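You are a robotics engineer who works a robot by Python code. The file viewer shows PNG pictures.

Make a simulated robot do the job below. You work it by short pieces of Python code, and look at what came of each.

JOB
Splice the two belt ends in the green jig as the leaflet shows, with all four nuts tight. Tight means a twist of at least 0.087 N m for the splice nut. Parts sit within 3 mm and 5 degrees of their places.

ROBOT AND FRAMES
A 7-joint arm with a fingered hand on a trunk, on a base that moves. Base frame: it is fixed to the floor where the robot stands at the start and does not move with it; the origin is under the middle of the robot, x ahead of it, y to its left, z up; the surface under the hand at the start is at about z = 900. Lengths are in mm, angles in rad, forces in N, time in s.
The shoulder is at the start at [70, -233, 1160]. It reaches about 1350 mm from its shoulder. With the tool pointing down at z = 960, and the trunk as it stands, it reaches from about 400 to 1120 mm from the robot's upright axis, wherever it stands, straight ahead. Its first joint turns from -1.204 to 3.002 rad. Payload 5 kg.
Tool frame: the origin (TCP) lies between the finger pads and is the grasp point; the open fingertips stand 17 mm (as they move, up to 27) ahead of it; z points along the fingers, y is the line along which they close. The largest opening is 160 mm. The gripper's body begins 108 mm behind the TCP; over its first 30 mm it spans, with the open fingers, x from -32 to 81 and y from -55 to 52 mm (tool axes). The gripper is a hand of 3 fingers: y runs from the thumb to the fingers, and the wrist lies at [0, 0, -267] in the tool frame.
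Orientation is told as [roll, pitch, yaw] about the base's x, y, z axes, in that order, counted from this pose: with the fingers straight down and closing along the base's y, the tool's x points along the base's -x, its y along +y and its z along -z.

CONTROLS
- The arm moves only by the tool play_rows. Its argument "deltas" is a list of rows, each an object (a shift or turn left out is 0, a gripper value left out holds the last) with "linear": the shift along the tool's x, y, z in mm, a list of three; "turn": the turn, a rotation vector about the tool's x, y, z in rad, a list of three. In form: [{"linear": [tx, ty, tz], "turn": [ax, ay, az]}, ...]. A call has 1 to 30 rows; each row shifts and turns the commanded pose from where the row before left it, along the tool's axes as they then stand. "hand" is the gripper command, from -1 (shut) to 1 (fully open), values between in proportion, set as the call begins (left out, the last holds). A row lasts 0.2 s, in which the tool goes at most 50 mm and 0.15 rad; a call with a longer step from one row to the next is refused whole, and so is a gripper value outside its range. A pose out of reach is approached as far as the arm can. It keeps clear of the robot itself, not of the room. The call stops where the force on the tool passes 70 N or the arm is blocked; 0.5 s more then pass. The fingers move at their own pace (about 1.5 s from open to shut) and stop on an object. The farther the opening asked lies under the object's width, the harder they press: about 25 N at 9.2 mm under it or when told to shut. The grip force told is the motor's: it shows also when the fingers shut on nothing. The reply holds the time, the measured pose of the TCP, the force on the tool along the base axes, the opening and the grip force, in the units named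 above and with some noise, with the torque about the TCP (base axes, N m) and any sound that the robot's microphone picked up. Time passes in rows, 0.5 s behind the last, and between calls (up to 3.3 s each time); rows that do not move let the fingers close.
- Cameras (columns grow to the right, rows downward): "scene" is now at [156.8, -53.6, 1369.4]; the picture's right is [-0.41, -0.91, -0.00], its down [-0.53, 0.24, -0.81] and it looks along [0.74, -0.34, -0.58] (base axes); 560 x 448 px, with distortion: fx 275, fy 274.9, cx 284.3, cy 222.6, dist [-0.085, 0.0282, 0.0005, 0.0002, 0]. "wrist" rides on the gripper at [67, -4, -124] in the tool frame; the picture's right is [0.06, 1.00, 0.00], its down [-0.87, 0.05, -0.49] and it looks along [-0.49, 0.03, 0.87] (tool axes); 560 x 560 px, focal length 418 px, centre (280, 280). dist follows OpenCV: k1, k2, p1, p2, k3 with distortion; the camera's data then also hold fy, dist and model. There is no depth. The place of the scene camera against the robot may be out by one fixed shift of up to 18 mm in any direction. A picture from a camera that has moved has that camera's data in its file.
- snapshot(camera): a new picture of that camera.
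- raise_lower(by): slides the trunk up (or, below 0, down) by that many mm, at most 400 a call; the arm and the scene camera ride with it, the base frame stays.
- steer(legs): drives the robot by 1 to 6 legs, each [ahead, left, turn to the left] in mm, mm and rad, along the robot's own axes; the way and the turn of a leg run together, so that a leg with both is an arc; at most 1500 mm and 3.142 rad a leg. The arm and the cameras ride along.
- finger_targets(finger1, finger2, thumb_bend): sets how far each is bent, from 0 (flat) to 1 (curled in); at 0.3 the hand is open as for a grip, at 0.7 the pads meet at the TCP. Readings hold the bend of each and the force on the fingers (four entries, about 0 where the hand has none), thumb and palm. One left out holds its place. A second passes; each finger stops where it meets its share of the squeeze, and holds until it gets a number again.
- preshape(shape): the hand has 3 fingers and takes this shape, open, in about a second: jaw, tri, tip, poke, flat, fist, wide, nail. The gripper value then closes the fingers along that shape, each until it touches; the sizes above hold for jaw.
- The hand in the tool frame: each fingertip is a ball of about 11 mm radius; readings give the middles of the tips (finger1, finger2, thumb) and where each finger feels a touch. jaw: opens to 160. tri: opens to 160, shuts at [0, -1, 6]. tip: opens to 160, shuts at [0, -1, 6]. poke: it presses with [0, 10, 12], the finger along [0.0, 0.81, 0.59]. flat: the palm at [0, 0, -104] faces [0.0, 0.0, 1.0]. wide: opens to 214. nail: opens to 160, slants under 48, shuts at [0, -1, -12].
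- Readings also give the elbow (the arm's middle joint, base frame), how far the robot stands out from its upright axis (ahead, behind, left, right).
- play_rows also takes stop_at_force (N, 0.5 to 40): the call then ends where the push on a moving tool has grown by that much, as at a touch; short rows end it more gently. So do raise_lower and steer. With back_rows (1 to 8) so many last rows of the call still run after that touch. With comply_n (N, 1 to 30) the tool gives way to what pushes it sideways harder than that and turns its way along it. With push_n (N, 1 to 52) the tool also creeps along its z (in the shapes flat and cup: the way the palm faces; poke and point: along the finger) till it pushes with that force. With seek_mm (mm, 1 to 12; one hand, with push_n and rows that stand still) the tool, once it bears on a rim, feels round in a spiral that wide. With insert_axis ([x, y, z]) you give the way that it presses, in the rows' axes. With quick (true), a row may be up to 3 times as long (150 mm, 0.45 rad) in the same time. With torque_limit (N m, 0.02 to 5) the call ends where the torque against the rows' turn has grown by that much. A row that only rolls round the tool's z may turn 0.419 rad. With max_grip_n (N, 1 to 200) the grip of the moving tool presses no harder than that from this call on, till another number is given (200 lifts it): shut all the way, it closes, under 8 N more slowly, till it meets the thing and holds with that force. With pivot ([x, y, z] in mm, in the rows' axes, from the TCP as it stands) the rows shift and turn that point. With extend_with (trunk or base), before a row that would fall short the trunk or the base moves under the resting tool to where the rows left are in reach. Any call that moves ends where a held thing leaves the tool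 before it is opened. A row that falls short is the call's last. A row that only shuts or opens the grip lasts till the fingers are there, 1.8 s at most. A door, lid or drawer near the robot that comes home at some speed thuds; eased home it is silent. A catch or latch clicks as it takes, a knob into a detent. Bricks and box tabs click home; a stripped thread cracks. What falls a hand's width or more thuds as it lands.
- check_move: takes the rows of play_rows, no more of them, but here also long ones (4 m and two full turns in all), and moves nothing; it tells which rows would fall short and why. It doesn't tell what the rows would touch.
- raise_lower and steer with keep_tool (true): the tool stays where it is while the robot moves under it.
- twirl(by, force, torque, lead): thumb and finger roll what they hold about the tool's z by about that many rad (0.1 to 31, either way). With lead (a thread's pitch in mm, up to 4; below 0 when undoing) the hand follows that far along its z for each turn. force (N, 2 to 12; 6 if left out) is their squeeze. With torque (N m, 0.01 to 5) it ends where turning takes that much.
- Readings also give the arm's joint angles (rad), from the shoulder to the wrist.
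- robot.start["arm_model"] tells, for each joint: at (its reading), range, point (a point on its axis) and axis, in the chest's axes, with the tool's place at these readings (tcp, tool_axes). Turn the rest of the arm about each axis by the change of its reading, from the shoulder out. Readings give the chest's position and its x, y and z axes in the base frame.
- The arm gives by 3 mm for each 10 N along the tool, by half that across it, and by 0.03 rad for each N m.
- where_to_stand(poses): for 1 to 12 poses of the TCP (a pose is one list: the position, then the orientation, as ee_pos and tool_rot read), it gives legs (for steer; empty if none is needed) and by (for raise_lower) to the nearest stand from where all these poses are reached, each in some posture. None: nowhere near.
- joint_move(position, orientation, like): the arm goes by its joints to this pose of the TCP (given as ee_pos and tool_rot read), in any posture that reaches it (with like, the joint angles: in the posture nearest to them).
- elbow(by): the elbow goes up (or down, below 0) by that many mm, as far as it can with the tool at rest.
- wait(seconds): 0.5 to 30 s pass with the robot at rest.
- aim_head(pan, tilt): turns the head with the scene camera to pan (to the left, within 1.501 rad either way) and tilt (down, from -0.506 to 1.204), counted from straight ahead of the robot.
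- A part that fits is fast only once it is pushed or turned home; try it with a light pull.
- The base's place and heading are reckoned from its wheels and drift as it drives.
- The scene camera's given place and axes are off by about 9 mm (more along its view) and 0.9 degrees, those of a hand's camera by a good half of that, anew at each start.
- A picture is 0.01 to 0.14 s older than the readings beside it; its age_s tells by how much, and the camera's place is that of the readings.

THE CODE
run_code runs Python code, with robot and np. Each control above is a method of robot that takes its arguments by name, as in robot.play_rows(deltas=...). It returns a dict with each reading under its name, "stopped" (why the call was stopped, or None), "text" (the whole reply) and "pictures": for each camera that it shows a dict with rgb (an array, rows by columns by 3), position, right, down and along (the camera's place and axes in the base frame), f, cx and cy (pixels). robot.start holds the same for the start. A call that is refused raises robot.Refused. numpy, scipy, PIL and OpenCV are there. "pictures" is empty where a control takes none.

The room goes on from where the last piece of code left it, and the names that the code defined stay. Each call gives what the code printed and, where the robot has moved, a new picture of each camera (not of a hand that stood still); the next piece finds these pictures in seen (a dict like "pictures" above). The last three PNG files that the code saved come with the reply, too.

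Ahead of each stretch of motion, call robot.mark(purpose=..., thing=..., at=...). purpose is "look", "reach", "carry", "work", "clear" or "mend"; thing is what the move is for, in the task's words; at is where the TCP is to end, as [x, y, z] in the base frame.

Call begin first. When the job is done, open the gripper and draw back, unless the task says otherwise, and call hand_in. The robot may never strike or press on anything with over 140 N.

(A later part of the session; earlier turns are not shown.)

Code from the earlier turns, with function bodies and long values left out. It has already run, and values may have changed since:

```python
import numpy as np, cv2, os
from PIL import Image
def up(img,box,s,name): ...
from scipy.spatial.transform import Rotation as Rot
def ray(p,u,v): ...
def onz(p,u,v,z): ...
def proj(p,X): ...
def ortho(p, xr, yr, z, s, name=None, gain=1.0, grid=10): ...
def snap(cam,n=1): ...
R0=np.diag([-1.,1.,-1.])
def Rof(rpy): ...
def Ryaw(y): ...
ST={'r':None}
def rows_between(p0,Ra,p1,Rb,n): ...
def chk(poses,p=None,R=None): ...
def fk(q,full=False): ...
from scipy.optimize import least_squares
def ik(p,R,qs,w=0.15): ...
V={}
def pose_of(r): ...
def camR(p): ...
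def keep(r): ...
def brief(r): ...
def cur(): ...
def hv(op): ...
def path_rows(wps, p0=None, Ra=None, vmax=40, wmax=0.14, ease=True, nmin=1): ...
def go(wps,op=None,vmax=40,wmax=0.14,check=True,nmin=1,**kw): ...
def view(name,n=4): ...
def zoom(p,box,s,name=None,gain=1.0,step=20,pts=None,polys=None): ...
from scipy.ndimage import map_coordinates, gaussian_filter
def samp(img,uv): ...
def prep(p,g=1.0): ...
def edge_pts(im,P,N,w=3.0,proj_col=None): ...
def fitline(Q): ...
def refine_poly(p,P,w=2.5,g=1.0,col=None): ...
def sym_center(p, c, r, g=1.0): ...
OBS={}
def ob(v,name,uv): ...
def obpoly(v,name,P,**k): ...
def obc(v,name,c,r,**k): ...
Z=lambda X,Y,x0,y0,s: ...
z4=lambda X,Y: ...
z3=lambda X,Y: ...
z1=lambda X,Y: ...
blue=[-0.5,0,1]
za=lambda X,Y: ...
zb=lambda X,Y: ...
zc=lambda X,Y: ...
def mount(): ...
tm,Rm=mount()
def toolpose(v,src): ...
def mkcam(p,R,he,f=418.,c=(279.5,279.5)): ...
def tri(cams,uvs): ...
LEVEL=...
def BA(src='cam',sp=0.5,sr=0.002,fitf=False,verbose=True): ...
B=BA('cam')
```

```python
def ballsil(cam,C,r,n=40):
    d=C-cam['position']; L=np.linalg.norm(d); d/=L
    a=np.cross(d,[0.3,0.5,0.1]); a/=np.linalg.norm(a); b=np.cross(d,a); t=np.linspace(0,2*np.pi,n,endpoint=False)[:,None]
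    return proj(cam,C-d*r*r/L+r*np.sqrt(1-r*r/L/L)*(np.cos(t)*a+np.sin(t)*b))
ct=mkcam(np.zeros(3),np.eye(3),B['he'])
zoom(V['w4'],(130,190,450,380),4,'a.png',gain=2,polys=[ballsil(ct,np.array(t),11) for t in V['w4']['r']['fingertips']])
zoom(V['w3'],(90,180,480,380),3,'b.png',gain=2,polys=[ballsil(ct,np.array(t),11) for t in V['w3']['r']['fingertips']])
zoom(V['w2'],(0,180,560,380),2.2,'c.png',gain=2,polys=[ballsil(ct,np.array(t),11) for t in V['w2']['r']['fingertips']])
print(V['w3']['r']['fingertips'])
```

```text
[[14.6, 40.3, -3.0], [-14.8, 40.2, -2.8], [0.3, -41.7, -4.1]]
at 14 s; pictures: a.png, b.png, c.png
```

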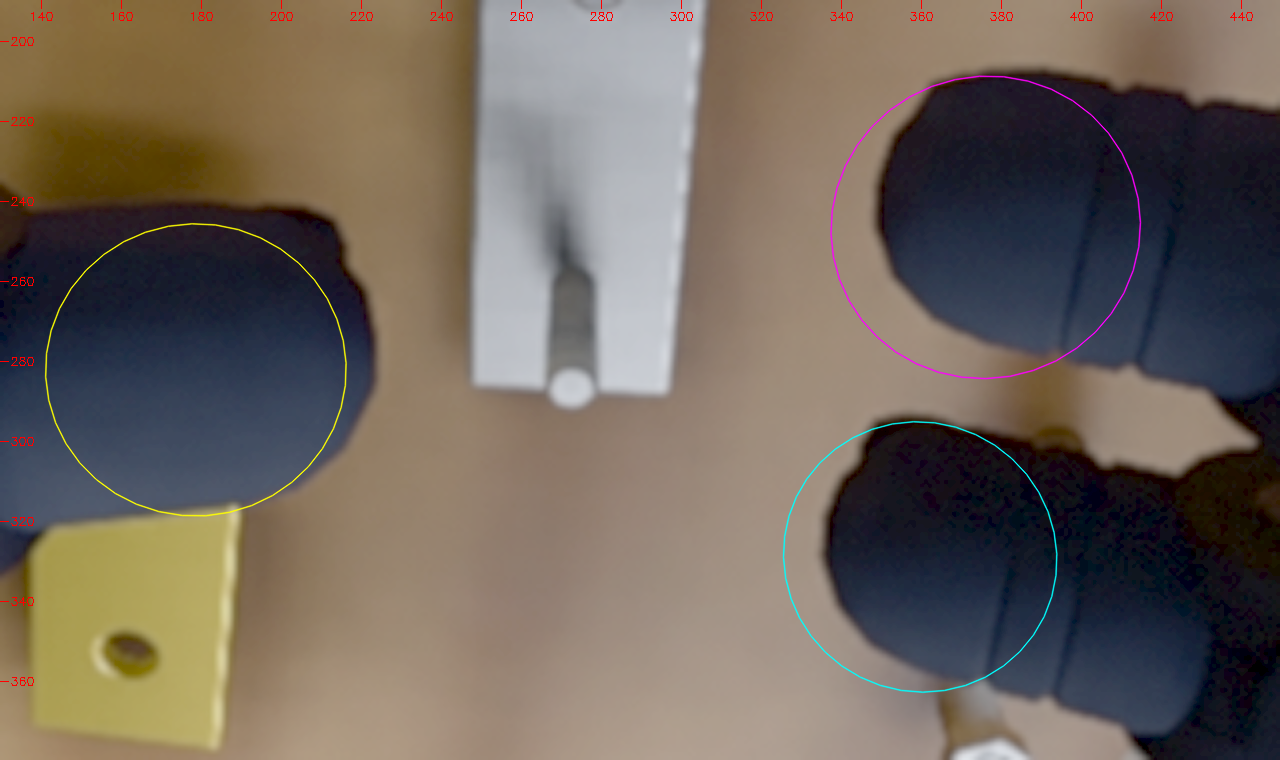

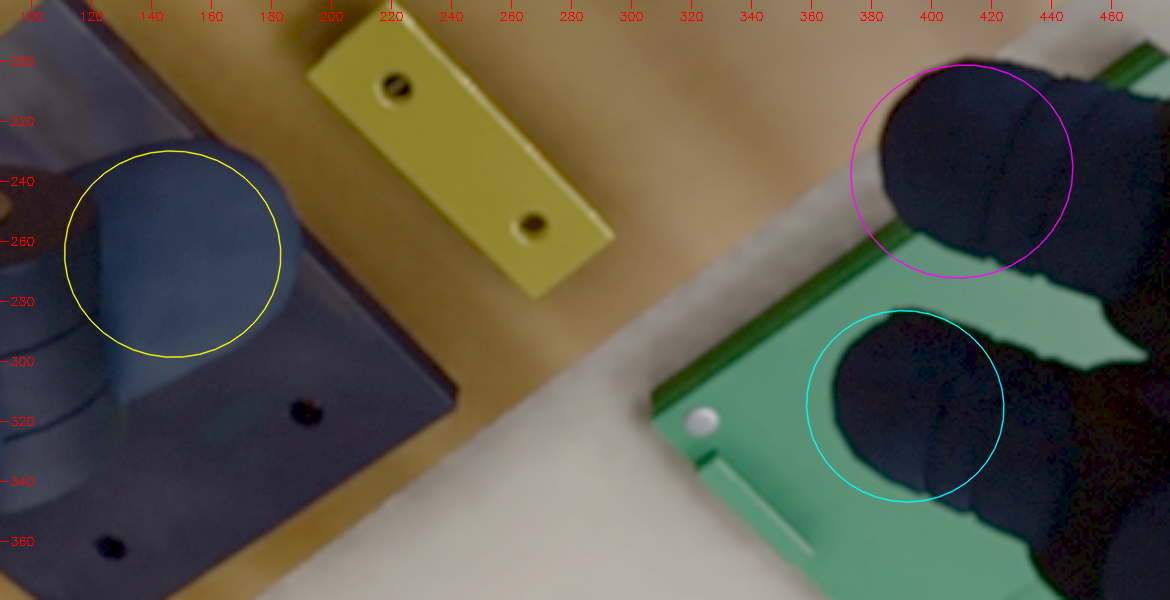

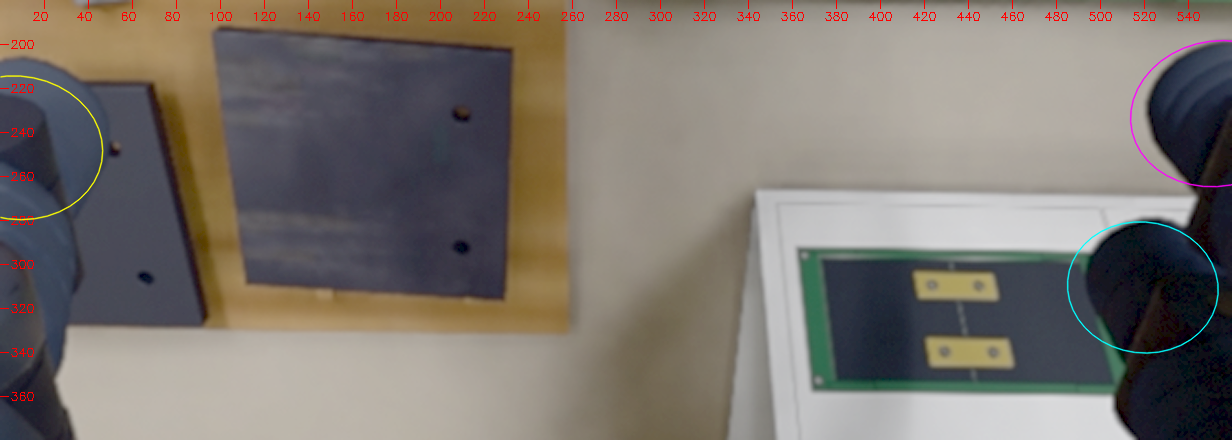

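```python
TIPOBS=[((14.8,27.8,-11.7),(384,242)),((-15,27.8,-11.7),(367,326)),((0,-29.7,-13.7),(185,279)),((14.8,40.3,-3),(416,233)),((-14.8,40.2,-2.8),(396,312)),((0,-41.7,-4.1),(151,261))]
def tipres(he,f):
    ct=mkcam(np.zeros(3),np.eye(3),he,f); X=np.array([a for a,b in TIPOBS]); U=np.array([b for a,b in TIPOBS])
    c=ct['position']; return ((proj(ct,X)-U)/3.0).ravel()
ZKNOWN={}
def BA(src='cam',sp=0.5,sr=0.002,fitf=False,verbose=True):
    views=sorted({v for v,_ in OBS}); names=sorted({n for _,n in OBS})
    cnt={n:sum((v,n) in OBS for v in views) for n in names}
    lev={n:g for g in LEVEL for n in g}
    names=[n for n in names if cnt[n]>=2 or (n in lev and any(cnt.get(m,0)>=2 for m in lev[n]))]
    TP={v:toolpose(V[v],src) for v in views}
    c0={v:mkcam(*TP[v],np.zeros(6)) for v in views}
    X0={}
    for n in names:
        vs=[v for v in views if (v,n) in OBS]
        if len(vs)>=2: X0[n]=tri([c0[v] for v in vs],[OBS[v,n] for v in vs])
    for n in names:
        if n not in X0:
            v=[v for v in views if (v,n) in OBS][0]; X0[n]=onz(c0[v],*OBS[v,n],np.mean([X0[m][2] for m in lev[n] if m in X0]))
    idx={v:[i for i,n in enumerate(names) if (v,n) in OBS] for v in views}
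    UV={v:np.array([OBS[v,names[i]] for i in idx[v]]).reshape(-1,2) for v in views}
    G=[[names.index(n) for n in g if n in names] for g in LEVEL]
    nv=len(views)
    def unpack(x):
        he=x[:6]; f=418+x[6]; D=x[7:7+6*nv].reshape(nv,6); X=x[7+6*nv:].reshape(-1,3)
        RD=Rot.from_rotvec(D[:,3:]).as_matrix()
        cams={v:mkcam(TP[v][0]+D[i,:3],RD[i]@TP[v][1],he,f) for i,v in enumerate(views)}
        return he,f,D,X,cams
    def res(x):
        he,f,D,X,cams=unpack(x); o=[]
        for v in views:
            e=(proj(cams[v],X[idx[v]])-UV[v]).ravel()/0.45; o.append(e/(1+(e/3)**2)**0.25)
        o+=[he[:3]/4,he[3:]/0.008,[x[6]/(4 if fitf else 0.01)],(D[:,:3]/sp).ravel(),(D[:,3:]/sr).ravel(),tipres(he,f)]
        for g in G:
            if len(g)>1: o.append((X[g,2]-X[g,2].mean())/0.15)
        for n,(z,sz) in ZKNOWN.items(): o.append([(X[names.index(n),2]-z)/sz])
        return np.concatenate(o)
    x0=np.r_[np.zeros(7+6*nv),np.array([X0[n] for n in names]).ravel()]
    sc=np.r_[[1,1,1,.003,.003,.003,1],np.tile([1,1,1,.003,.003,.003],nv),np.ones(3*len(names))]
    s=least_squares(res,x0,x_scale=sc,method='lm',ftol=1e-5,xtol=1e-6); he,f,D,X,cams=unpack(s.x)
    sd=np.sqrt(np.diag(np.linalg.inv(s.jac.T@s.jac)))
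    print(src,'cost',round(s.cost,1),'he',he[:3].round(2),he[3:].round(4),'sd',sd[:3].round(2),sd[3:6].round(4),'f',round(f,1))
    if verbose:
        for i,v in enumerate(views):
            e=proj(cams[v],X[idx[v]])-UV[v]; print(' ',v,'rms',np.sqrt((e**2).mean()).round(2),D[i,:3].round(2),D[i,3:].round(4))
    return dict(he=he,f=f,X=dict(zip(names,X)),cams=cams,D=dict(zip(views,D)))
B=BA('avg'); X=B['X']
def rect(X,n):
    P=np.array([X[n+str(i)] for i in range(4)]); c=P.mean(0); a=(P[0]+P[1]-P[2]-P[3])/2; b=(P[0]+P[3]-P[1]-P[2])/2
    print(n,c.round(2),'L %.1f W %.1f yaw %.2f'%(np.linalg.norm(a),np.linalg.norm(b),np.degrees(np.arctan2(-a[1],-a[0]))))
    return c
for n in 'APQYK': rect(X,n)
print(X['n3'],X['sA0'],X['sA1'],tipres(B['he'],418).round(1))
ct=mkcam(np.zeros(3),np.eye(3),B['he'])
def onplane(cam,u,v,ax,val):
    d=ray(cam,u,v); o=cam['position']; return o+d*(val-o[ax])/d[ax]
print('pins',onplane(ct,488,222,0,27),onplane(ct,460,318,0,-3),onplane(ct,89,244,0,13))
print('board corner',tri([B['cams']['w4'],B['cams']['w3']],[(393.5,419.5),(471.5,159.5)]))
```

```text
avg cost 14.9 he [-3.81 -1.59  0.65] [ 0.0028 -0.0004  0.0009] sd [0.7  0.66 1.04] [0.0027 0.0035 0.0049] f 418.0
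  w1 rms 0.23 [-0.03  0.23 -0.12] [0.0007 0.0006 0.0005]
  w3 rms 0.2 [ 0.11  0.11 -0.28] [ 0.0003 -0.0006  0.0001]
  w4 rms 0.14 [-0.08 -0.35  0.4 ] [-0.0002 -0.0005 -0.0006]
A [ 549.44 -298.74  908.65] L 70.2 W 23.8 yaw 98.70
P [559.26 -21.6  914.5 ] L 70.9 W 24.8 yaw 92.37
Q [495.37 -24.5  914.5 ] L 71.1 W 24.9 yaw 92.38
Y [ 592.14 -240.67  915.96] L 70.9 W 25.2 yaw 92.41
K [ 596.14 -330.98  911.52] L 40.1 W 15.8 yaw 92.66
[ 483.83748902 -305.49837348  918.37998377] [ 552.6985789  -319.7575143   931.86880447] [ 546.45179191 -277.72692421  931.94586441] [-0.8  0.1 -0.7 -0.  -0.3  0.  -0.1  0.1  0.   0.1  0.4  0.5]
pins [ 27.          50.49644198 -22.96810586] [ -3.          51.84555173 -22.30888877] [ 13.         -53.28295062 -20.16302046]
board corner [ 455.55378128 -188.59944722  906.48856895]
at 14 s; pictures: none, as the robot has not moved
```

```python
def est():
    # best estimate of the tool's pose: mean of the reading and of the hand camera's place
    p=robot.snapshot(camera='wrist')['pictures']['wrist']; p['r']=ST['r']
    return toolpose(p,'avg')
def cur(): return est()
def yaw_of(R): return np.degrees(np.arctan2(-R[1,0],-R[0,0]))
def tilt_of(R): return Rot.from_matrix(R@R0.T).as_euler('xyz')[:2]
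go([([548.9,-298.9,914],98.7)],vmax=20)
view('w5'); p,R=est(); print(p.round(1),yaw_of(R),tilt_of(R))
def camof(v): return mkcam(*toolpose(V[v],'avg'),B['he'],B['f'])
c=camof('w5')
zoom(V['w5'],(100,100,460,420),3,'a.png',gain=1.5,polys=[proj(c,np.array([X['A%d'%i] for i in range(4)]))],pts=proj(c,np.array([X['sA0'],X['sA1']])))
```

```text
{'time': 14.9, 'stopped': None, 'ee_pos': [548.4, -298.5, 915.3], 'tool_rot': [0.005, 0.006, 1.721], 'force': [-0.7, 0.0, 0.2], 'ft_torque': [0.01, 0.0, 0.01], 'opening': 35.1, 'gripper_force': 0.0}
[ 549.3 -298.1  915.8] 98.48996077355973 [0.00427376 0.00534656]
at 15 s; pictures: scene, wrist, a.png
```

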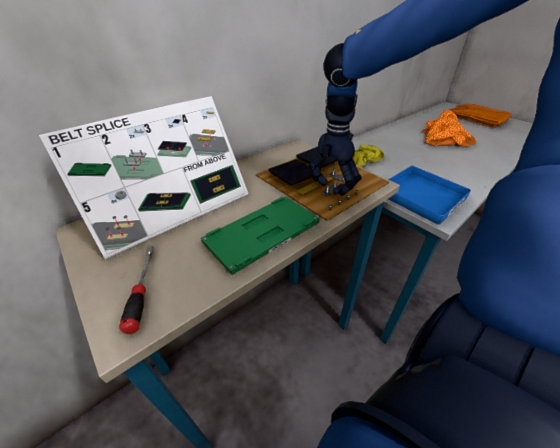

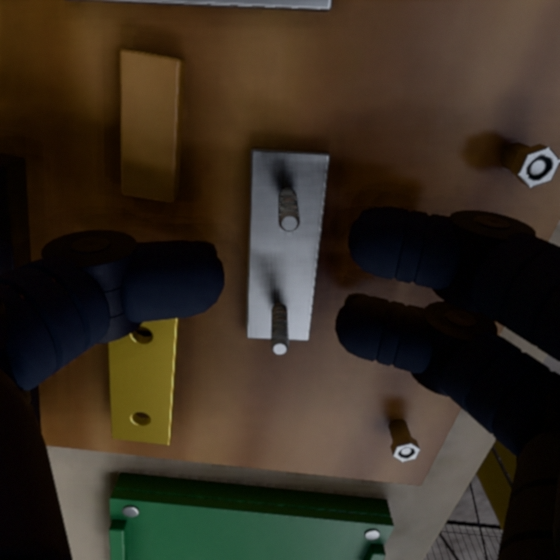

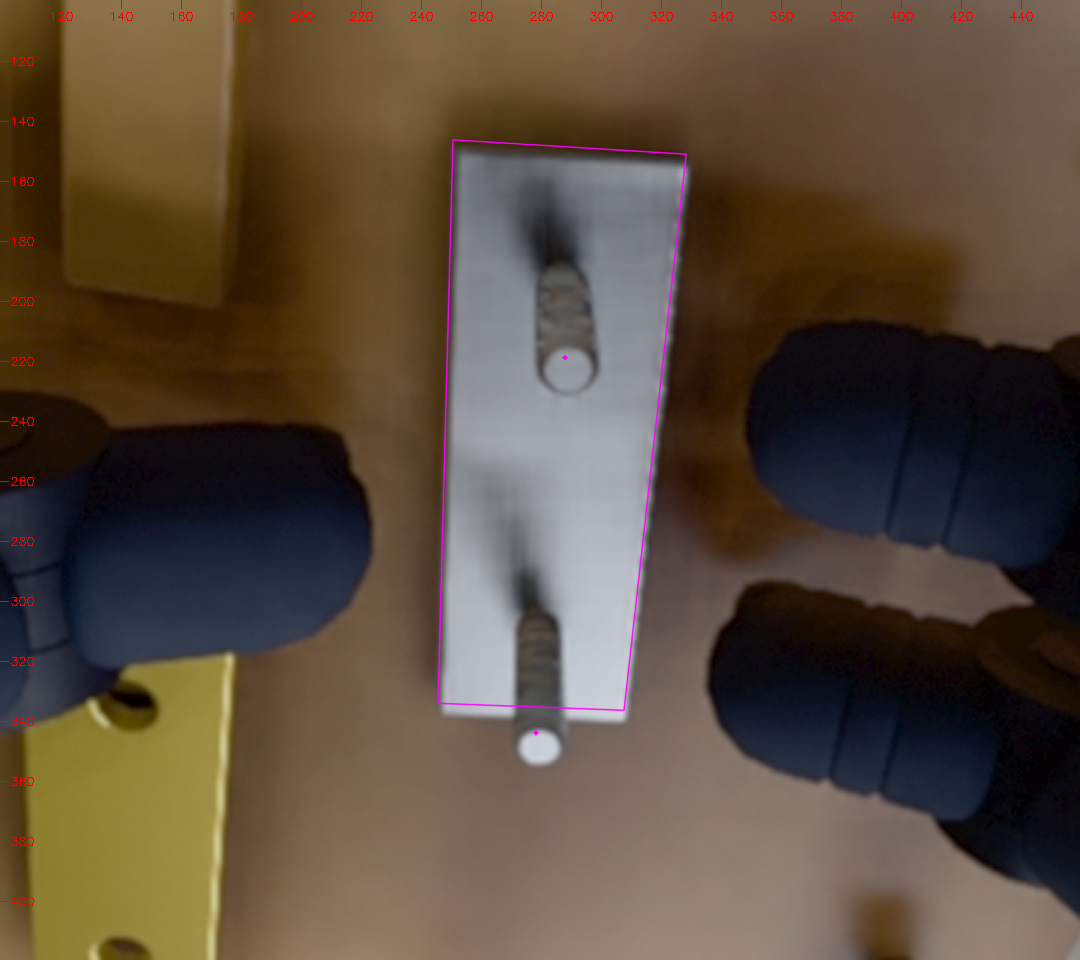

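```python
def autopoly(v,n,off=(0,0),**k): return obpoly(v,n,proj(camof(v),np.array([B['X'][n+str(i)] for i in range(4)]))+off,**k)
def autoc(v,n,r,off=(0,0),**k): return obc(v,n,proj(camof(v),B['X'][n])[0]+off,r,**k)
autopoly('w5','A',(1,3.5),col=blue); autopoly('w5','K',(1,3.5),col=[1,1,.5])
for n,rad in [('sA0',7),('sA1',6),('n4',11),('n1',7),('j0',10),('j1',9)]: autoc('w5',n,rad,(1,3.5))
B=BA('ee',sp=0.8,verbose=True); B=BA('cam',sp=0.8); B=BA('avg',sp=0.8); X=B['X']; rect(X,'A')
zero={'linear':[0,0,0],'turn':[0,0,0]}
r=keep(robot.play_rows(deltas=[{'linear':[0,0,5]}]+[zero]*5,push_n=3)); print(r['text'])
```

```text
w5 A [ 0.6  1.2  0.  -0.1 -0.6  0.2  0.3  0.1]
w5 K [-0.7 -1.2 -1.  -1.1 -1.4  0.2 -2.9  0. ]
w5 sA0 [289.4 227. ] [0.6 4.9]
w5 sA1 [279.1 367.7] [-0.1 20.4]
w5 n4 [537.6 166.7] [ 2.  -0.3]
w5 n1 [407.1 448.7] [ 1.8 -1.3]
w5 j0 [131.8 511.3] [-1.4  0.5]
w5 j1 [372.3 534.4] [0.  0.5]
ee cost 97.1 he [-3.85 -1.64  0.55] [ 0.0032 -0.0015  0.0007] sd [0.69 0.67 1.06] [0.0025 0.0037 0.005 ] f 418.0
  w1 rms 0.29 [-0.08 -0.07 -0.16] [0.     0.0008 0.0012]
  w3 rms 0.26 [-0.28  0.31 -0.23] [ 0.0003 -0.      0.0014]
  w4 rms 0.49 [-0.65  0.05  0.97] [-0.001  -0.0012 -0.0012]
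  w5 rms 2.92 [ 1.01 -0.29 -0.58] [ 0.0013  0.001  -0.0015]
cam cost 97.5 he [-4.27 -1.75  1.17] [ 0.003   0.0007 -0.0006] sd [0.69 0.67 1.06] [0.0024 0.0037 0.005 ] f 418.0
  w1 rms 0.3 [-0.04  0.22 -0.45] [ 0.0008  0.0008 -0.0001]
  w3 rms 0.26 [0.47 0.3  0.13] [ 0.0004 -0.0007 -0.0008]
  w4 rms 0.5 [ 0.04 -0.13  1.4 ] [-0.0011 -0.0015 -0.0003]
  w5 rms 2.92 [-0.47 -0.38 -1.08] [0.0009 0.0009 0.0012]
avg cost 95.8 he [-4.06 -1.69  0.86] [ 0.0031 -0.0004  0.0001] sd [0.69 0.67 1.06] [0.0024 0.0037 0.005 ] f 418.0
  w1 rms 0.3 [-0.06  0.08 -0.31] [0.0004 0.0008 0.0006]
  w3 rms 0.26 [ 0.09  0.3  -0.05] [ 0.0003 -0.0004  0.0003]
  w4 rms 0.49 [-0.3  -0.04  1.18] [-0.001  -0.0013 -0.0008]
  w5 rms 2.92 [ 0.27 -0.34 -0.83] [ 0.0011  0.0009 -0.0002]
A [ 549.41 -298.58  910.02] L 69.7 W 23.5 yaw 98.72
time: 16.3
ee_pos: [549.5, -299.1, 904.9]
tool_rot: [0.003, 0.006, 1.721]
force: [-0.6, 1.3, 4.1]
mean force: [0.08, 0.06, 0.33]
ft_torque: [-0.01, 0.02, 0.01]
opening: 35.0
gripper_force: 0.1
shape: nail
bend: [0.66, 0.66, 0.51]
finger forces: [0.8, 1.5, 0.0, 0.0, 1.7, 0.1]
fingertips: [[14.6, 27.8, -11.9], [-15.2, 27.8, -11.4], [0.0, -29.7, -13.7]]
touch: [[12.2, 21.5, -0.2], [-17.7, 22.4, -1.5], [-0.4, -29.8, -0.9]]
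joint angles: [-0.337, 2.257, -0.059, 1.923, -0.909, 0.438, -1.11]
elbow: [165.1, -324.8, 1480.7]
joints allow a turn about the tool's z of: [4.189, -1.92]
trunk travel left (down, up): [-550.0, 390.0]
robot x, y, heading: [-61.3, 343.5, -0.001]
stands out: [699.0, 280.0, 280.0, 772.0]
chest position: [-55.1, 333.5, 1160.2]
chest axes: [[1.0, 0.0016, -0.0028], [-0.0016, 1.0, 0.0055], [0.0028, -0.0055, 1.0]]
head pan, tilt: [-0.681, 0.682]
at 16 s; pictures: scene, wrist
```

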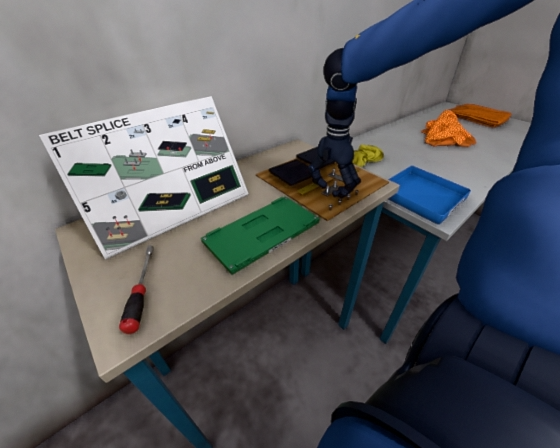

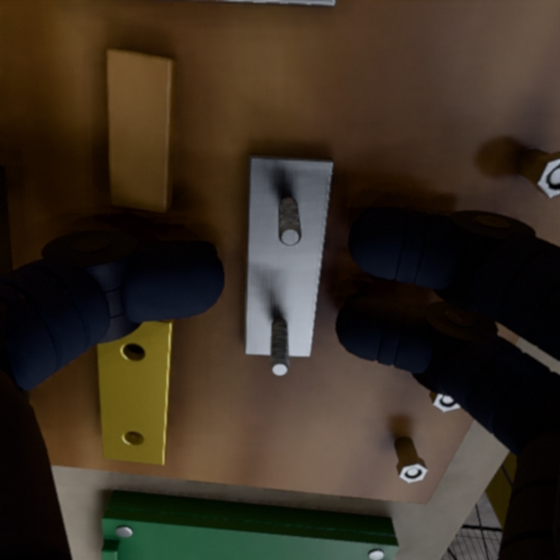

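```python
view('w6')
z5=lambda X,Y:Z(X,Y,100,100,3)
ob('w5','sA0',z5(567.5,369.5)); ob('w5','sA1',z5(539,747.5)); OBS.pop(('w5','K3')); OBS.pop(('w5','K2'))
robot.mark(purpose='reach',thing='first stud plate',at=[549,-299,905])
r=keep(robot.play_rows(deltas=[zero]*4,hand=-1,max_grip_n=5,push_n=3)); print(r['text'])
```

```text
time: 17.6
ee_pos: [548.2, -299.2, 903.9]
tool_rot: [0.003, 0.006, 1.721]
force: [-0.4, 0.7, 4.8]
mean force: [-0.01, 0.01, 2.68]
ft_torque: [0.01, 0.05, 0.02]
opening: 18.8
gripper_force: 4.8
shape: nail
bend: [0.71, 0.71, 0.55]
finger forces: [2.7, 1.4, 0.1, 0.0, 2.4, 0.0]
fingertips: [[15.5, 18.5, -12.0], [-15.7, 18.9, -11.6], [0.6, -23.6, -13.7]]
touch: [[15.4, 15.3, -3.7], [-16.1, 12.4, -6.0], [0.5, -16.7, -5.9]]
joint angles: [-0.335, 2.257, -0.061, 1.923, -0.909, 0.438, -1.11]
elbow: [168.5, -328.7, 1480.5]
joints allow a turn about the tool's z of: [4.189, -1.92]
trunk travel left (down, up): [-550.0, 390.0]
robot x, y, heading: [-61.3, 343.5, -0.001]
stands out: [695.0, 280.0, 280.0, 772.0]
chest position: [-55.3, 333.5, 1160.2]
chest axes: [[1.0, 0.0016, -0.0027], [-0.0016, 1.0, 0.0055], [0.0027, -0.0055, 1.0]]
head pan, tilt: [-0.681, 0.682]
at 18 s; pictures: scene, wrist
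```

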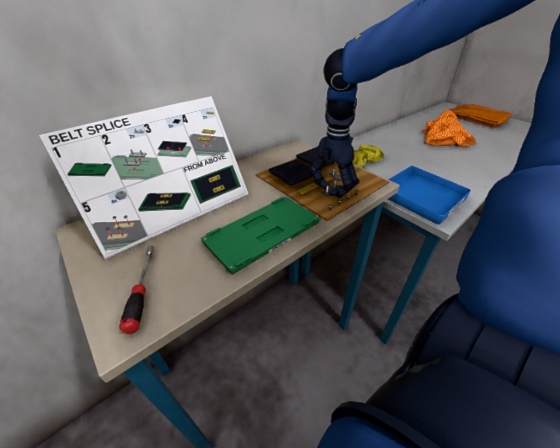

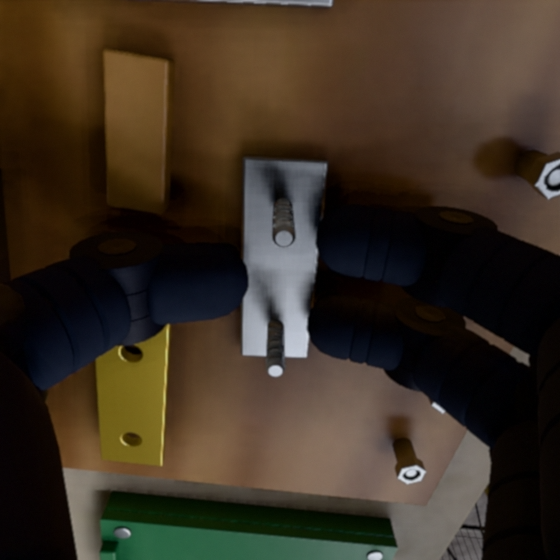

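```python
view('w7')
robot.mark(purpose='carry',thing='first stud plate',at=[559,-22,915])
r=keep(robot.play_rows(deltas=[{'linear':[0,0,-6]},{'linear':[0,0,-8]},{'linear':[0,0,-8]},{'linear':[0,0,-8]},{'linear':[0,0,-8]}])); print(r['text'])
view('w8')
zoom(V['w8'],(180,120,400,420),3.5,'a.png',gain=1.5)
```

```text
time: 19.1
ee_pos: [549.0, -298.5, 929.1]
tool_rot: [0.003, 0.006, 1.719]
force: [-0.2, 1.1, -0.4]
ft_torque: [0.03, 0.03, 0.02]
opening: 4.4
gripper_force: 0.1
shape: nail
bend: [0.74, 0.74, 0.6]
finger forces: [0.0, 0.0, 0.0, 0.0, 0.0, 0.0]
fingertips: [[15.3, 11.2, -11.1], [-15.3, 11.5, -12.1], [-0.1, -15.0, -13.3]]
joint angles: [-0.302, 2.274, -0.063, 1.922, -0.93, 0.471, -1.117]
elbow: [157.1, -318.8, 1493.6]
joints allow a turn about the tool's z of: [4.189, -1.92]
trunk travel left (down, up): [-550.0, 390.0]
robot x, y, heading: [-61.3, 343.5, -0.001]
stands out: [690.0, 280.0, 280.0, 766.0]
chest position: [-54.8, 333.0, 1160.2]
chest axes: [[1.0, 0.0016, -0.0031], [-0.0016, 1.0, 0.0059], [0.0031, -0.0059, 1.0]]
head pan, tilt: [-0.681, 0.682]
stopped in row 5: the held thing left the tool; the commanded pose is now the measured one
at 19 s; pictures: scene, wrist, a.png
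```

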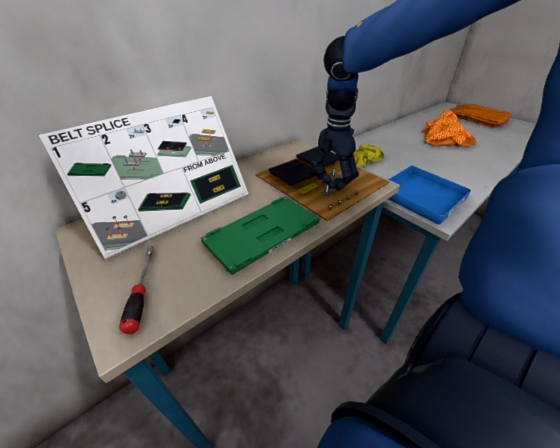

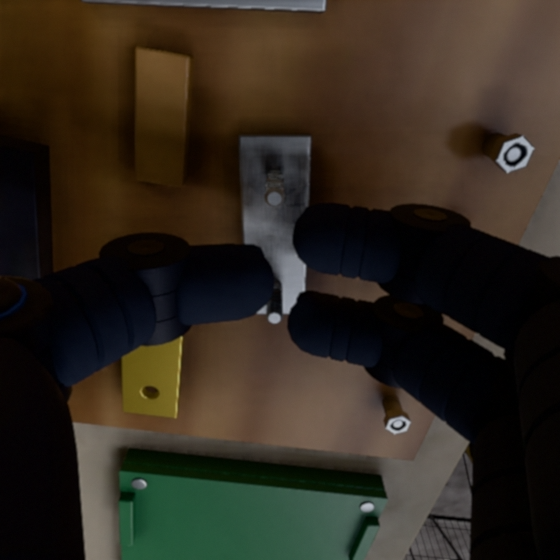

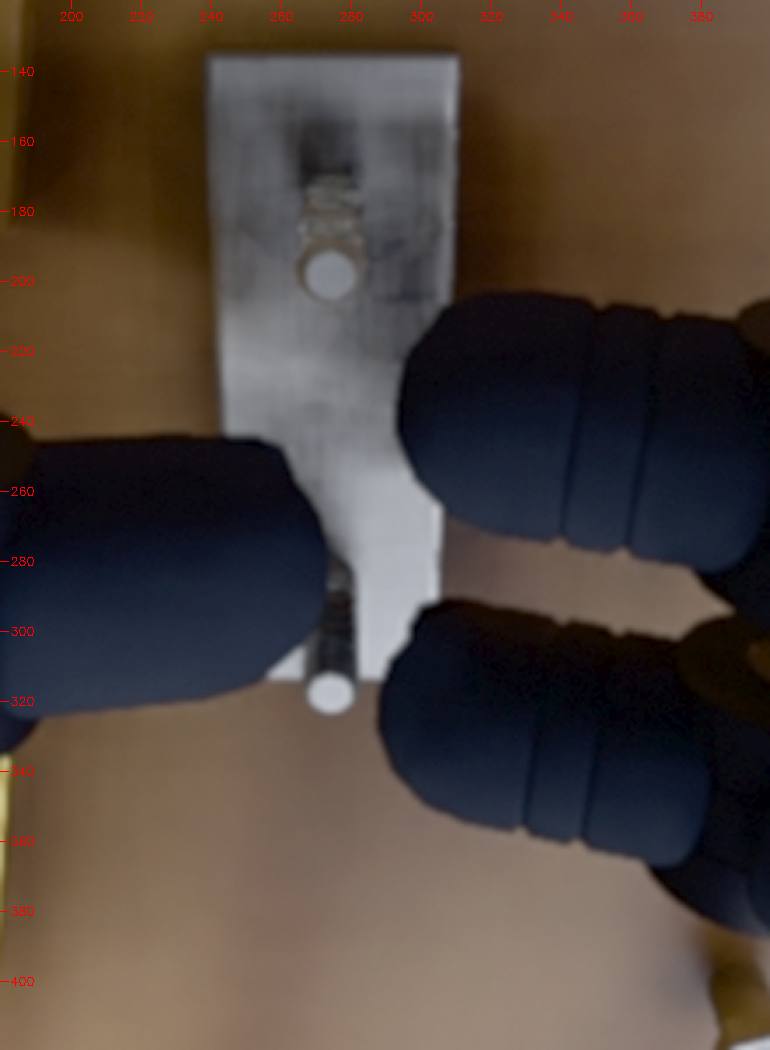

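```python
autopoly('w6','A',(0,2),col=blue)
for n,rad in [('n1',7),('j0',10),('j1',9)]: autoc('w6',n,rad,(0,1))
z8=lambda X,Y:Z(X,Y,180,120,3.5)
for n,rad in [('n4',10),('n1',7),('j0',10),('j1',9)]: autoc('w8',n,rad,(0,1))
B=BA('avg',sp=0.8); X=B['X']; rect(X,'A'); print(X['sA0'],X['sA1'])
c=B['cams']['w8']
zt=X['sA0'][2]
s0=onz(c,*z8(331,274),zt); s1=onz(c,*z8(331,692),zt); print(s0,s1,(s0+s1)/2,np.degrees(np.arctan2(*(s1-s0)[1::-1])))
print(onz(c,*z8(206,56),X['A0'][2]),onz(c,*z8(460,56),X['A0'][2]))
p,R=est(); print(p,yaw_of(R),B['D']['w8'])
```

```text
w6 A [-0.   0.4 -1.2 -0.2 -0.8 -1.5  0.5 -1.6]
w6 n1 [409.5 470.3] [-3.5 -0.9]
w6 j0 [125.4 531.6] [ 0.8 -1.1]
w6 j1 [376.4 555.2] [-0.  -1.5]
w8 n4 [513.5 153.9] [ 0.1 -0.7]
w8 n1 [394.9 422.4] [-2.6 -0.8]
w8 j0 [140.4 483.7] [ 0.2 -0.4]
w8 j1 [367.1 506.8] [ 0.1 -0.8]
avg cost 39.9 he [-3.78 -1.6   0.69] [ 0.0024 -0.0006  0.0007] sd [0.67 0.67 1.05] [0.0024 0.0036 0.005 ] f 418.0
  w1 rms 0.26 [-0.06  0.36 -0.44] [0.0004 0.0006 0.0003]
  w3 rms 0.23 [ 0.08  0.42 -0.15] [ 0.0006 -0.0006 -0.0001]
  w4 rms 0.22 [-0.26  0.02  1.01] [-0.0004 -0.001  -0.0007]
  w5 rms 0.52 [ 0.3  -0.2  -0.74] [-0.0001  0.0005  0.0002]
  w6 rms 0.41 [ 0.05 -0.61  0.51] [-0.0003 -0.0002  0.    ]
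  w8 rms 0.47 [-0.12  0.01 -0.19] [0.0003 0.0002 0.0001]
A [ 549.33 -298.41  909.64] L 69.9 W 23.5 yaw 98.70
[ 552.66381239 -319.43036904  932.80241807] [ 546.33946578 -277.4314942   932.93129123]
[ 556.68160853 -320.48007535  932.80241807] [ 548.0346992  -278.88496404  932.80241807] [ 552.35815386 -299.68251969  932.80241807] 101.74354831360411
[ 571.08506565 -331.24125876  909.67537297] [ 547.82535904 -336.21708624  909.67537297]
[ 549.2403135  -297.87612957  929.26955308] 98.47223220955452 [-1.17183047e-01  1.01361988e-02 -1.91107286e-01  3.41960447e-04
  2.30013689e-04  1.45423140e-04]
at 19 s; pictures: none, as the robot has not moved
```

```python
robot.mark(purpose='mend',thing='first stud plate',at=[551,-300,905])
rows=path_rows([([550.5,-299.5,924],101.8),([550.8,-299.9,909],101.8)],vmax=6)
r=keep(robot.play_rows(deltas=rows,hand=hv(33),max_grip_n=24)); brief(r)
r=keep(robot.play_rows(deltas=[zero]*4,push_n=4)); brief(r); print(r.get('touch'),r['finger forces'])
r=keep(robot.play_rows(deltas=[zero]*4,hand=-1,push_n=4)); print(r['text'])
view('w9')
zoom(V['w9'],(180,130,400,420),3.5,'a.png',gain=1.8)
```

```text
{'time': 21.0, 'stopped': None, 'ee_pos': [549.8, -301.3, 909.4], 'tool_rot': [-0.002, -0.003, 1.778], 'force': [0.7, -0.1, -0.1], 'ft_torque': [0.04, 0.03, 0.03], 'opening': 32.3, 'gripper_force': 0.0}
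{'time': 22.2, 'stopped': None, 'ee_pos': [549.2, -301.4, 904.2], 'tool_rot': [-0.002, -0.003, 1.778], 'force': [0.1, -0.3, 1.6], 'ft_torque': [0.0, 0.05, -0.06], 'opening': 32.4, 'gripper_force': 0.1}
[[19.2, 20.0, -1.7], [-11.9, 19.9, -0.6], None] [0.8, 1.0, 0.1, 0.0, 0.0, 0.1]
time: 24.2
ee_pos: [550.6, -300.6, 905.2]
tool_rot: [-0.004, -0.003, 1.778]
force: [1.4, 0.7, 6.6]
mean force: [1.02, 0.02, 4.7]
ft_torque: [0.01, -0.01, 0.03]
opening: 14.5
gripper_force: 4.8
shape: nail
bend: [0.73, 0.73, 0.54]
finger forces: [2.9, 2.6, 0.0, 0.0, 7.7, 0.0]
fingertips: [[15.4, 15.4, -11.7], [-15.1, 14.7, -12.0], [0.0, -23.4, -13.6]]
touch: [[15.4, 7.1, -4.5], [-14.1, 7.3, -5.3], [-0.5, -16.8, -3.3]]
joint angles: [-0.332, 2.257, -0.068, 1.916, -0.899, 0.447, -1.175]
elbow: [166.8, -329.2, 1478.9]
joints allow a turn about the tool's z of: [4.189, -1.92]
trunk travel left (down, up): [-550.0, 390.0]
robot x, y, heading: [-61.3, 343.5, -0.001]
stands out: [698.0, 280.0, 280.0, 771.0]
chest position: [-55.2, 333.7, 1160.2]
chest axes: [[1.0, 0.0017, -0.0027], [-0.0017, 1.0, 0.0053], [0.0027, -0.0053, 1.0]]
head pan, tilt: [-0.681, 0.682]
at 24 s; pictures: scene, wrist, a.png
```

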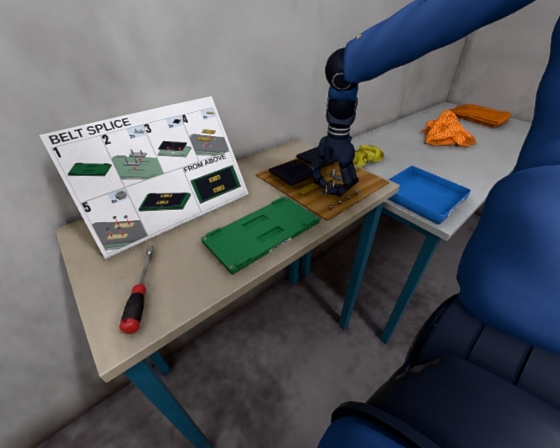

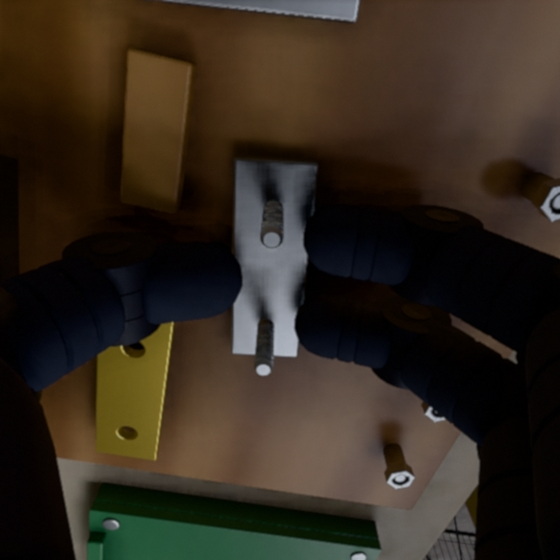

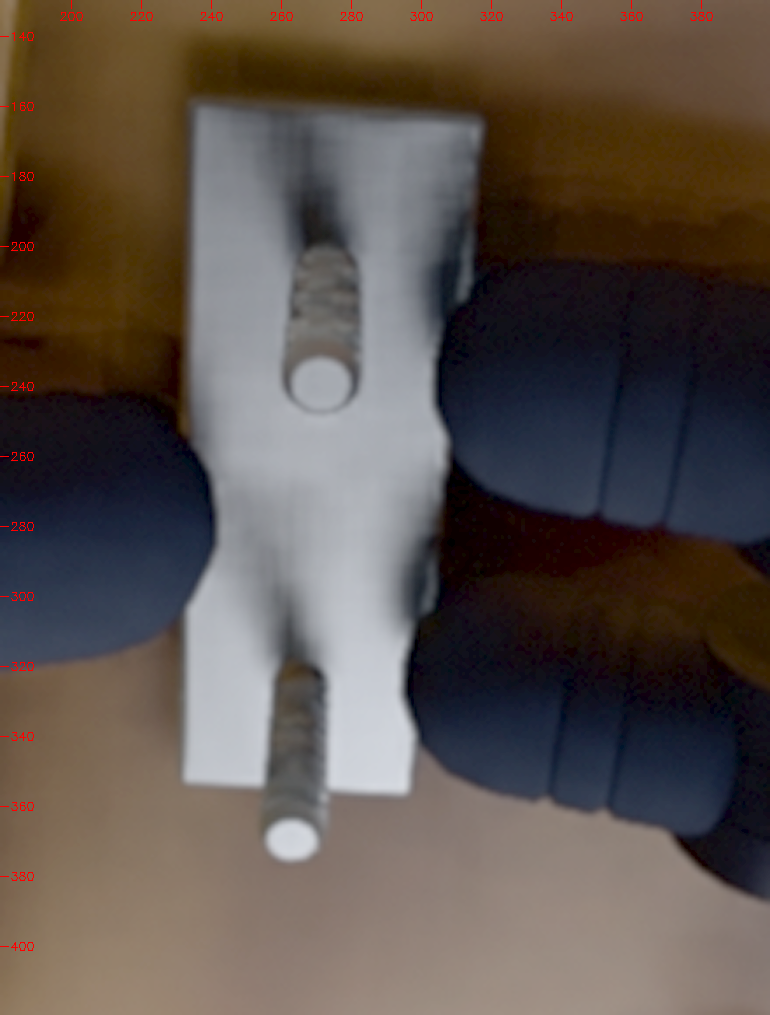

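```python
robot.mark(purpose='carry',thing='first stud plate',at=[559,-22,915])
r=keep(robot.play_rows(deltas=[{'linear':[0,0,-d]} for d in (1.5,2,2.5,3,4,5,5,4)])); print(r['text'])
view('w10')
zoom(V['w10'],(180,130,400,420),3.5,'a.png',gain=1.8)
```

```text
time: 26.3
ee_pos: [549.3, -301.7, 930.2]
tool_rot: [-0.002, -0.005, 1.778]
force: [0.9, -1.4, -0.3]
ft_torque: [-0.01, -0.02, -0.03]
opening: 11.3
gripper_force: 18.0
shape: nail
bend: [0.73, 0.73, 0.55]
finger forces: [7.4, 6.7, 0.1, 0.1, 14.1, 0.1]
fingertips: [[15.3, 14.5, -11.0], [-15.1, 15.4, -10.9], [0.2, -24.3, -12.4]]
touch: [[15.2, 7.7, -1.6], [-16.1, 8.0, -1.4], [0.6, -15.4, -1.1]]
joint angles: [-0.298, 2.276, -0.072, 1.913, -0.92, 0.483, -1.182]
elbow: [153.7, -320.0, 1495.1]
joints allow a turn about the tool's z of: [4.189, -1.92]
trunk travel left (down, up): [-550.0, 390.0]
robot x, y, heading: [-61.3, 343.5, -0.001]
stands out: [696.0, 280.0, 280.0, 765.0]
chest position: [-55.0, 333.2, 1160.1]
chest axes: [[1.0, 0.0017, -0.0029], [-0.0016, 1.0, 0.0057], [0.0029, -0.0057, 1.0]]
head pan, tilt: [-0.681, 0.682]
at 26 s; pictures: scene, wrist, a.png
```

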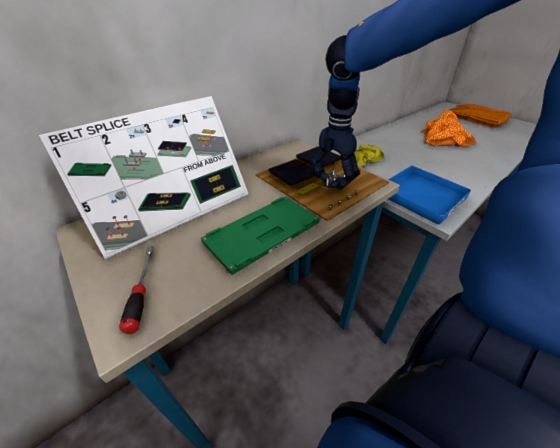

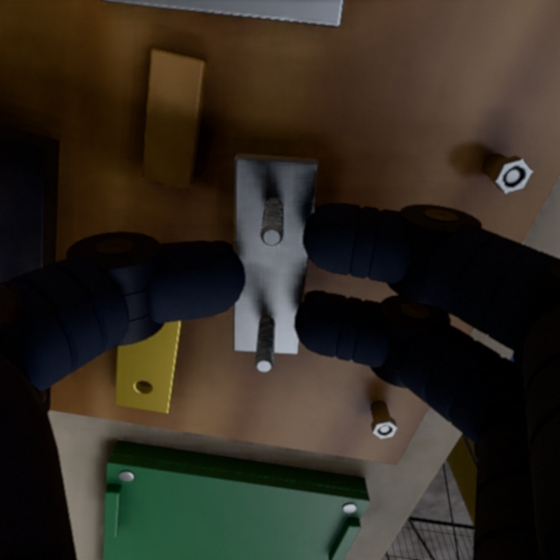

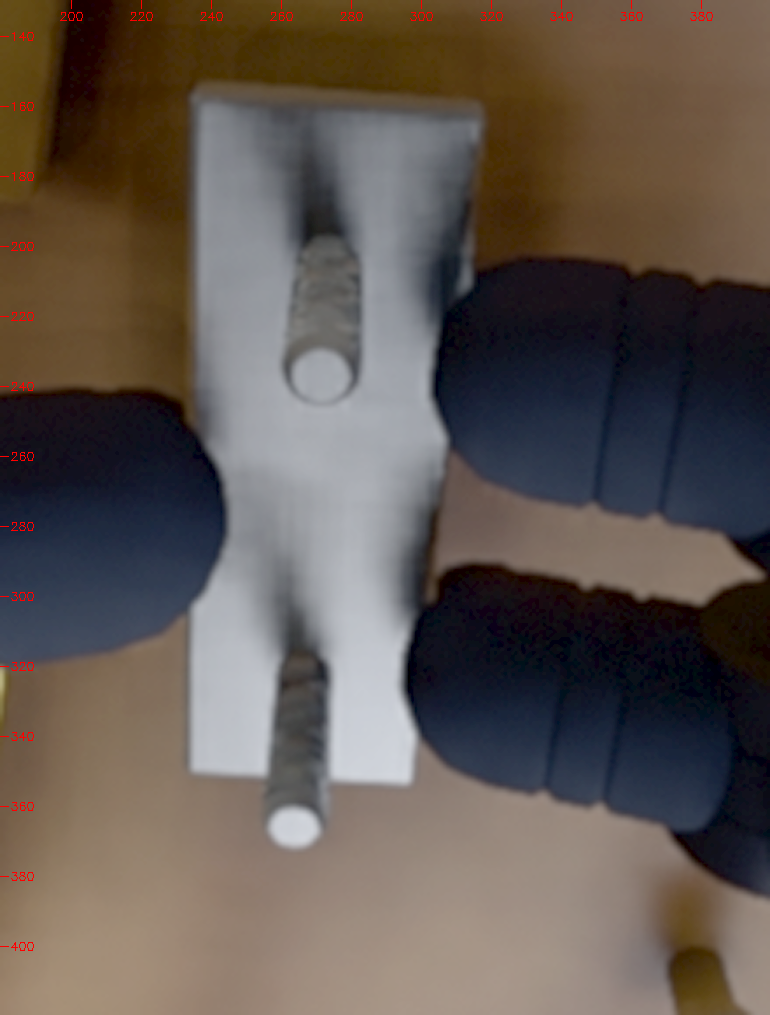

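```python
def tcam(): return mkcam(np.zeros(3),np.eye(3),B['he'],B['f'])
PL,PW,SH,SS=69.9,23.6,23.2,42.5
def plate_model(): # in tool-like axes: x along the plate (toward the camera), y across, z down
    return np.array([[PL/2,-PW/2,0],[PL/2,PW/2,0],[-PL/2,PW/2,0],[-PL/2,-PW/2,0],[SS/2,0,-SH],[-SS/2,0,-SH]])
def fitpose(M,UV,x0,prior=None,cam=None):
    cam=cam or tcam()
    def f(x):
        P=M@Rot.from_rotvec(x[3:]).as_matrix().T+x[:3]; e=(proj(cam,P)-UV).ravel()/0.4
        return np.r_[e,(x-x0)/prior] if prior is not None else e
    s=least_squares(f,np.array(x0,float),x_scale=[1,1,1,.02,.02,.02],loss='soft_l1',f_scale=2)
    print('pose',s.x[:3].round(2),np.degrees(s.x[3:]).round(2),'res',(f(s.x)[:UV.size]*0.4).round(1)); return s.x
z9=lambda X,Y:Z(X,Y,180,130,3.5)
def held_plate(v,P0,s0,s1):
    Q=refine_poly(V[v],P0,w=1.5,col=[1,1,1])
    S=[sym_center(V[v],s0,7),sym_center(V[v],s1,6.5)]
    print((Q-np.array(P0)).round(1).ravel(),(np.array(S)-np.array([s0,s1])).round(1).ravel())
    return Q,np.array(S)
UV=np.array([z9(194,99),z9(481,117),z9(413,785),z9(190,772),z9(321,375),z9(294,827)])
xA=fitpose(plate_model(),UV,[0,-4,-3,0,0,0])
UV9=np.array([z9(193,103),z9(483,120),z9(409,795),z9(183,782),z9(321,384),z9(292,839)])
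fitpose(plate_model(),UV9,[0,-4,-3,0,0,0])
cP=rect(X,'P'); cQ=rect(X,'Q')
Rt=Ryaw(np.radians(92.4)); tgt=cP-Rt@xA[:3]; print(tgt)
go([([549.5,-295,955],101),([tgt[0],tgt[1]-25,955],93),([tgt[0],tgt[1],942],92.4)],vmax=35)
view('w11'); print(ST['r'].get('touch'))
c=camof('w11')
zoom(V['w11'],(130,80,450,420),3,'a.png',gain=1.3,polys=[proj(c,np.array([X[n+'%d'%i] for i in range(4)])) for n in 'PQ'])
```

```text
pose [-0.92 -4.05 -1.92] [-0.95  0.01 -0.21] res [-0.  -0.1  0.2  0.1  0.   0.1 -0.3  0.1 -0.3  0.1  0.5 -0.3]
pose [-0.82 -4.27 -3.67] [-0.52  0.    0.18] res [-0.3 -0.4  0.2  0.6  0.1  0.  -0.1 -0.  -0.1 -0.   0.2 -0.1]
P [559.17 -22.3  915.65] L 70.6 W 24.7 yaw 92.37
Q [495.52 -25.19 915.65] L 70.8 W 24.8 yaw 92.34
[555.16275058 -23.38774245 913.73077419]
{'time': 28.8, 'stopped': None, 'ee_pos': [557.3, -24.5, 940.1], 'tool_rot': [0.001, 0.001, 1.614], 'force': [0.0, 1.1, -0.4], 'ft_torque': [-0.02, 0.0, -0.01], 'opening': 10.5, 'gripper_force': 24.3}
[[15.0, 7.4, -2.1], [-14.7, 7.5, -2.4], [0.5, -17.1, -1.5]]
at 29 s; pictures: scene, wrist, a.png
```

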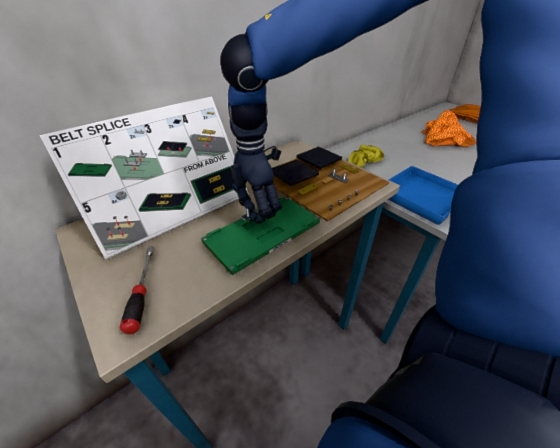

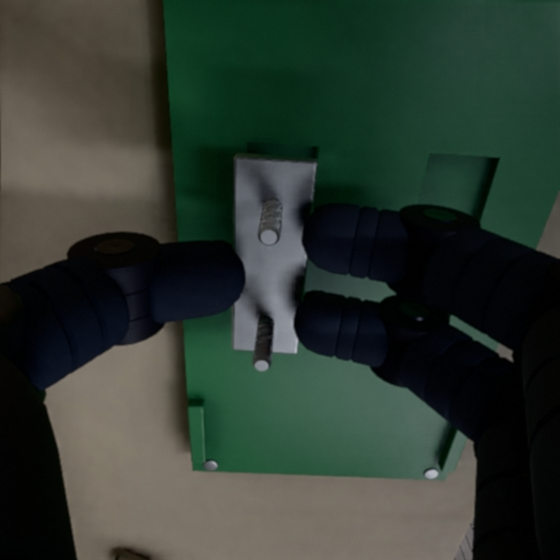

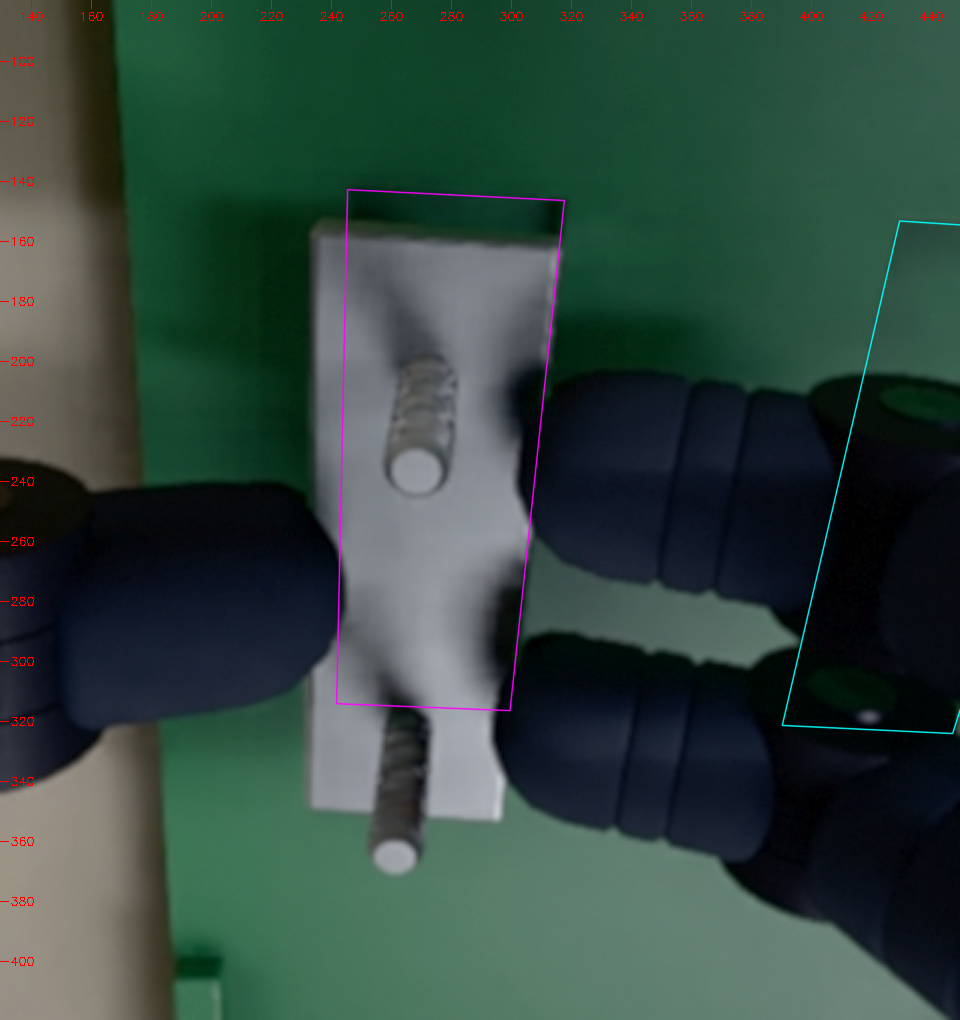

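```python
view('w11',12)
zoom(V['w11'],(220,130,340,190),9,'a.png',gain=2,step=10)
zoom(V['w11'],(410,135,520,230),9,'b.png',gain=2,step=10)
zoom(V['w11'],(170,380,480,490),4,'c.png',gain=1.7)
```

```text
at 29 s; pictures: a.png, b.png, c.png
```

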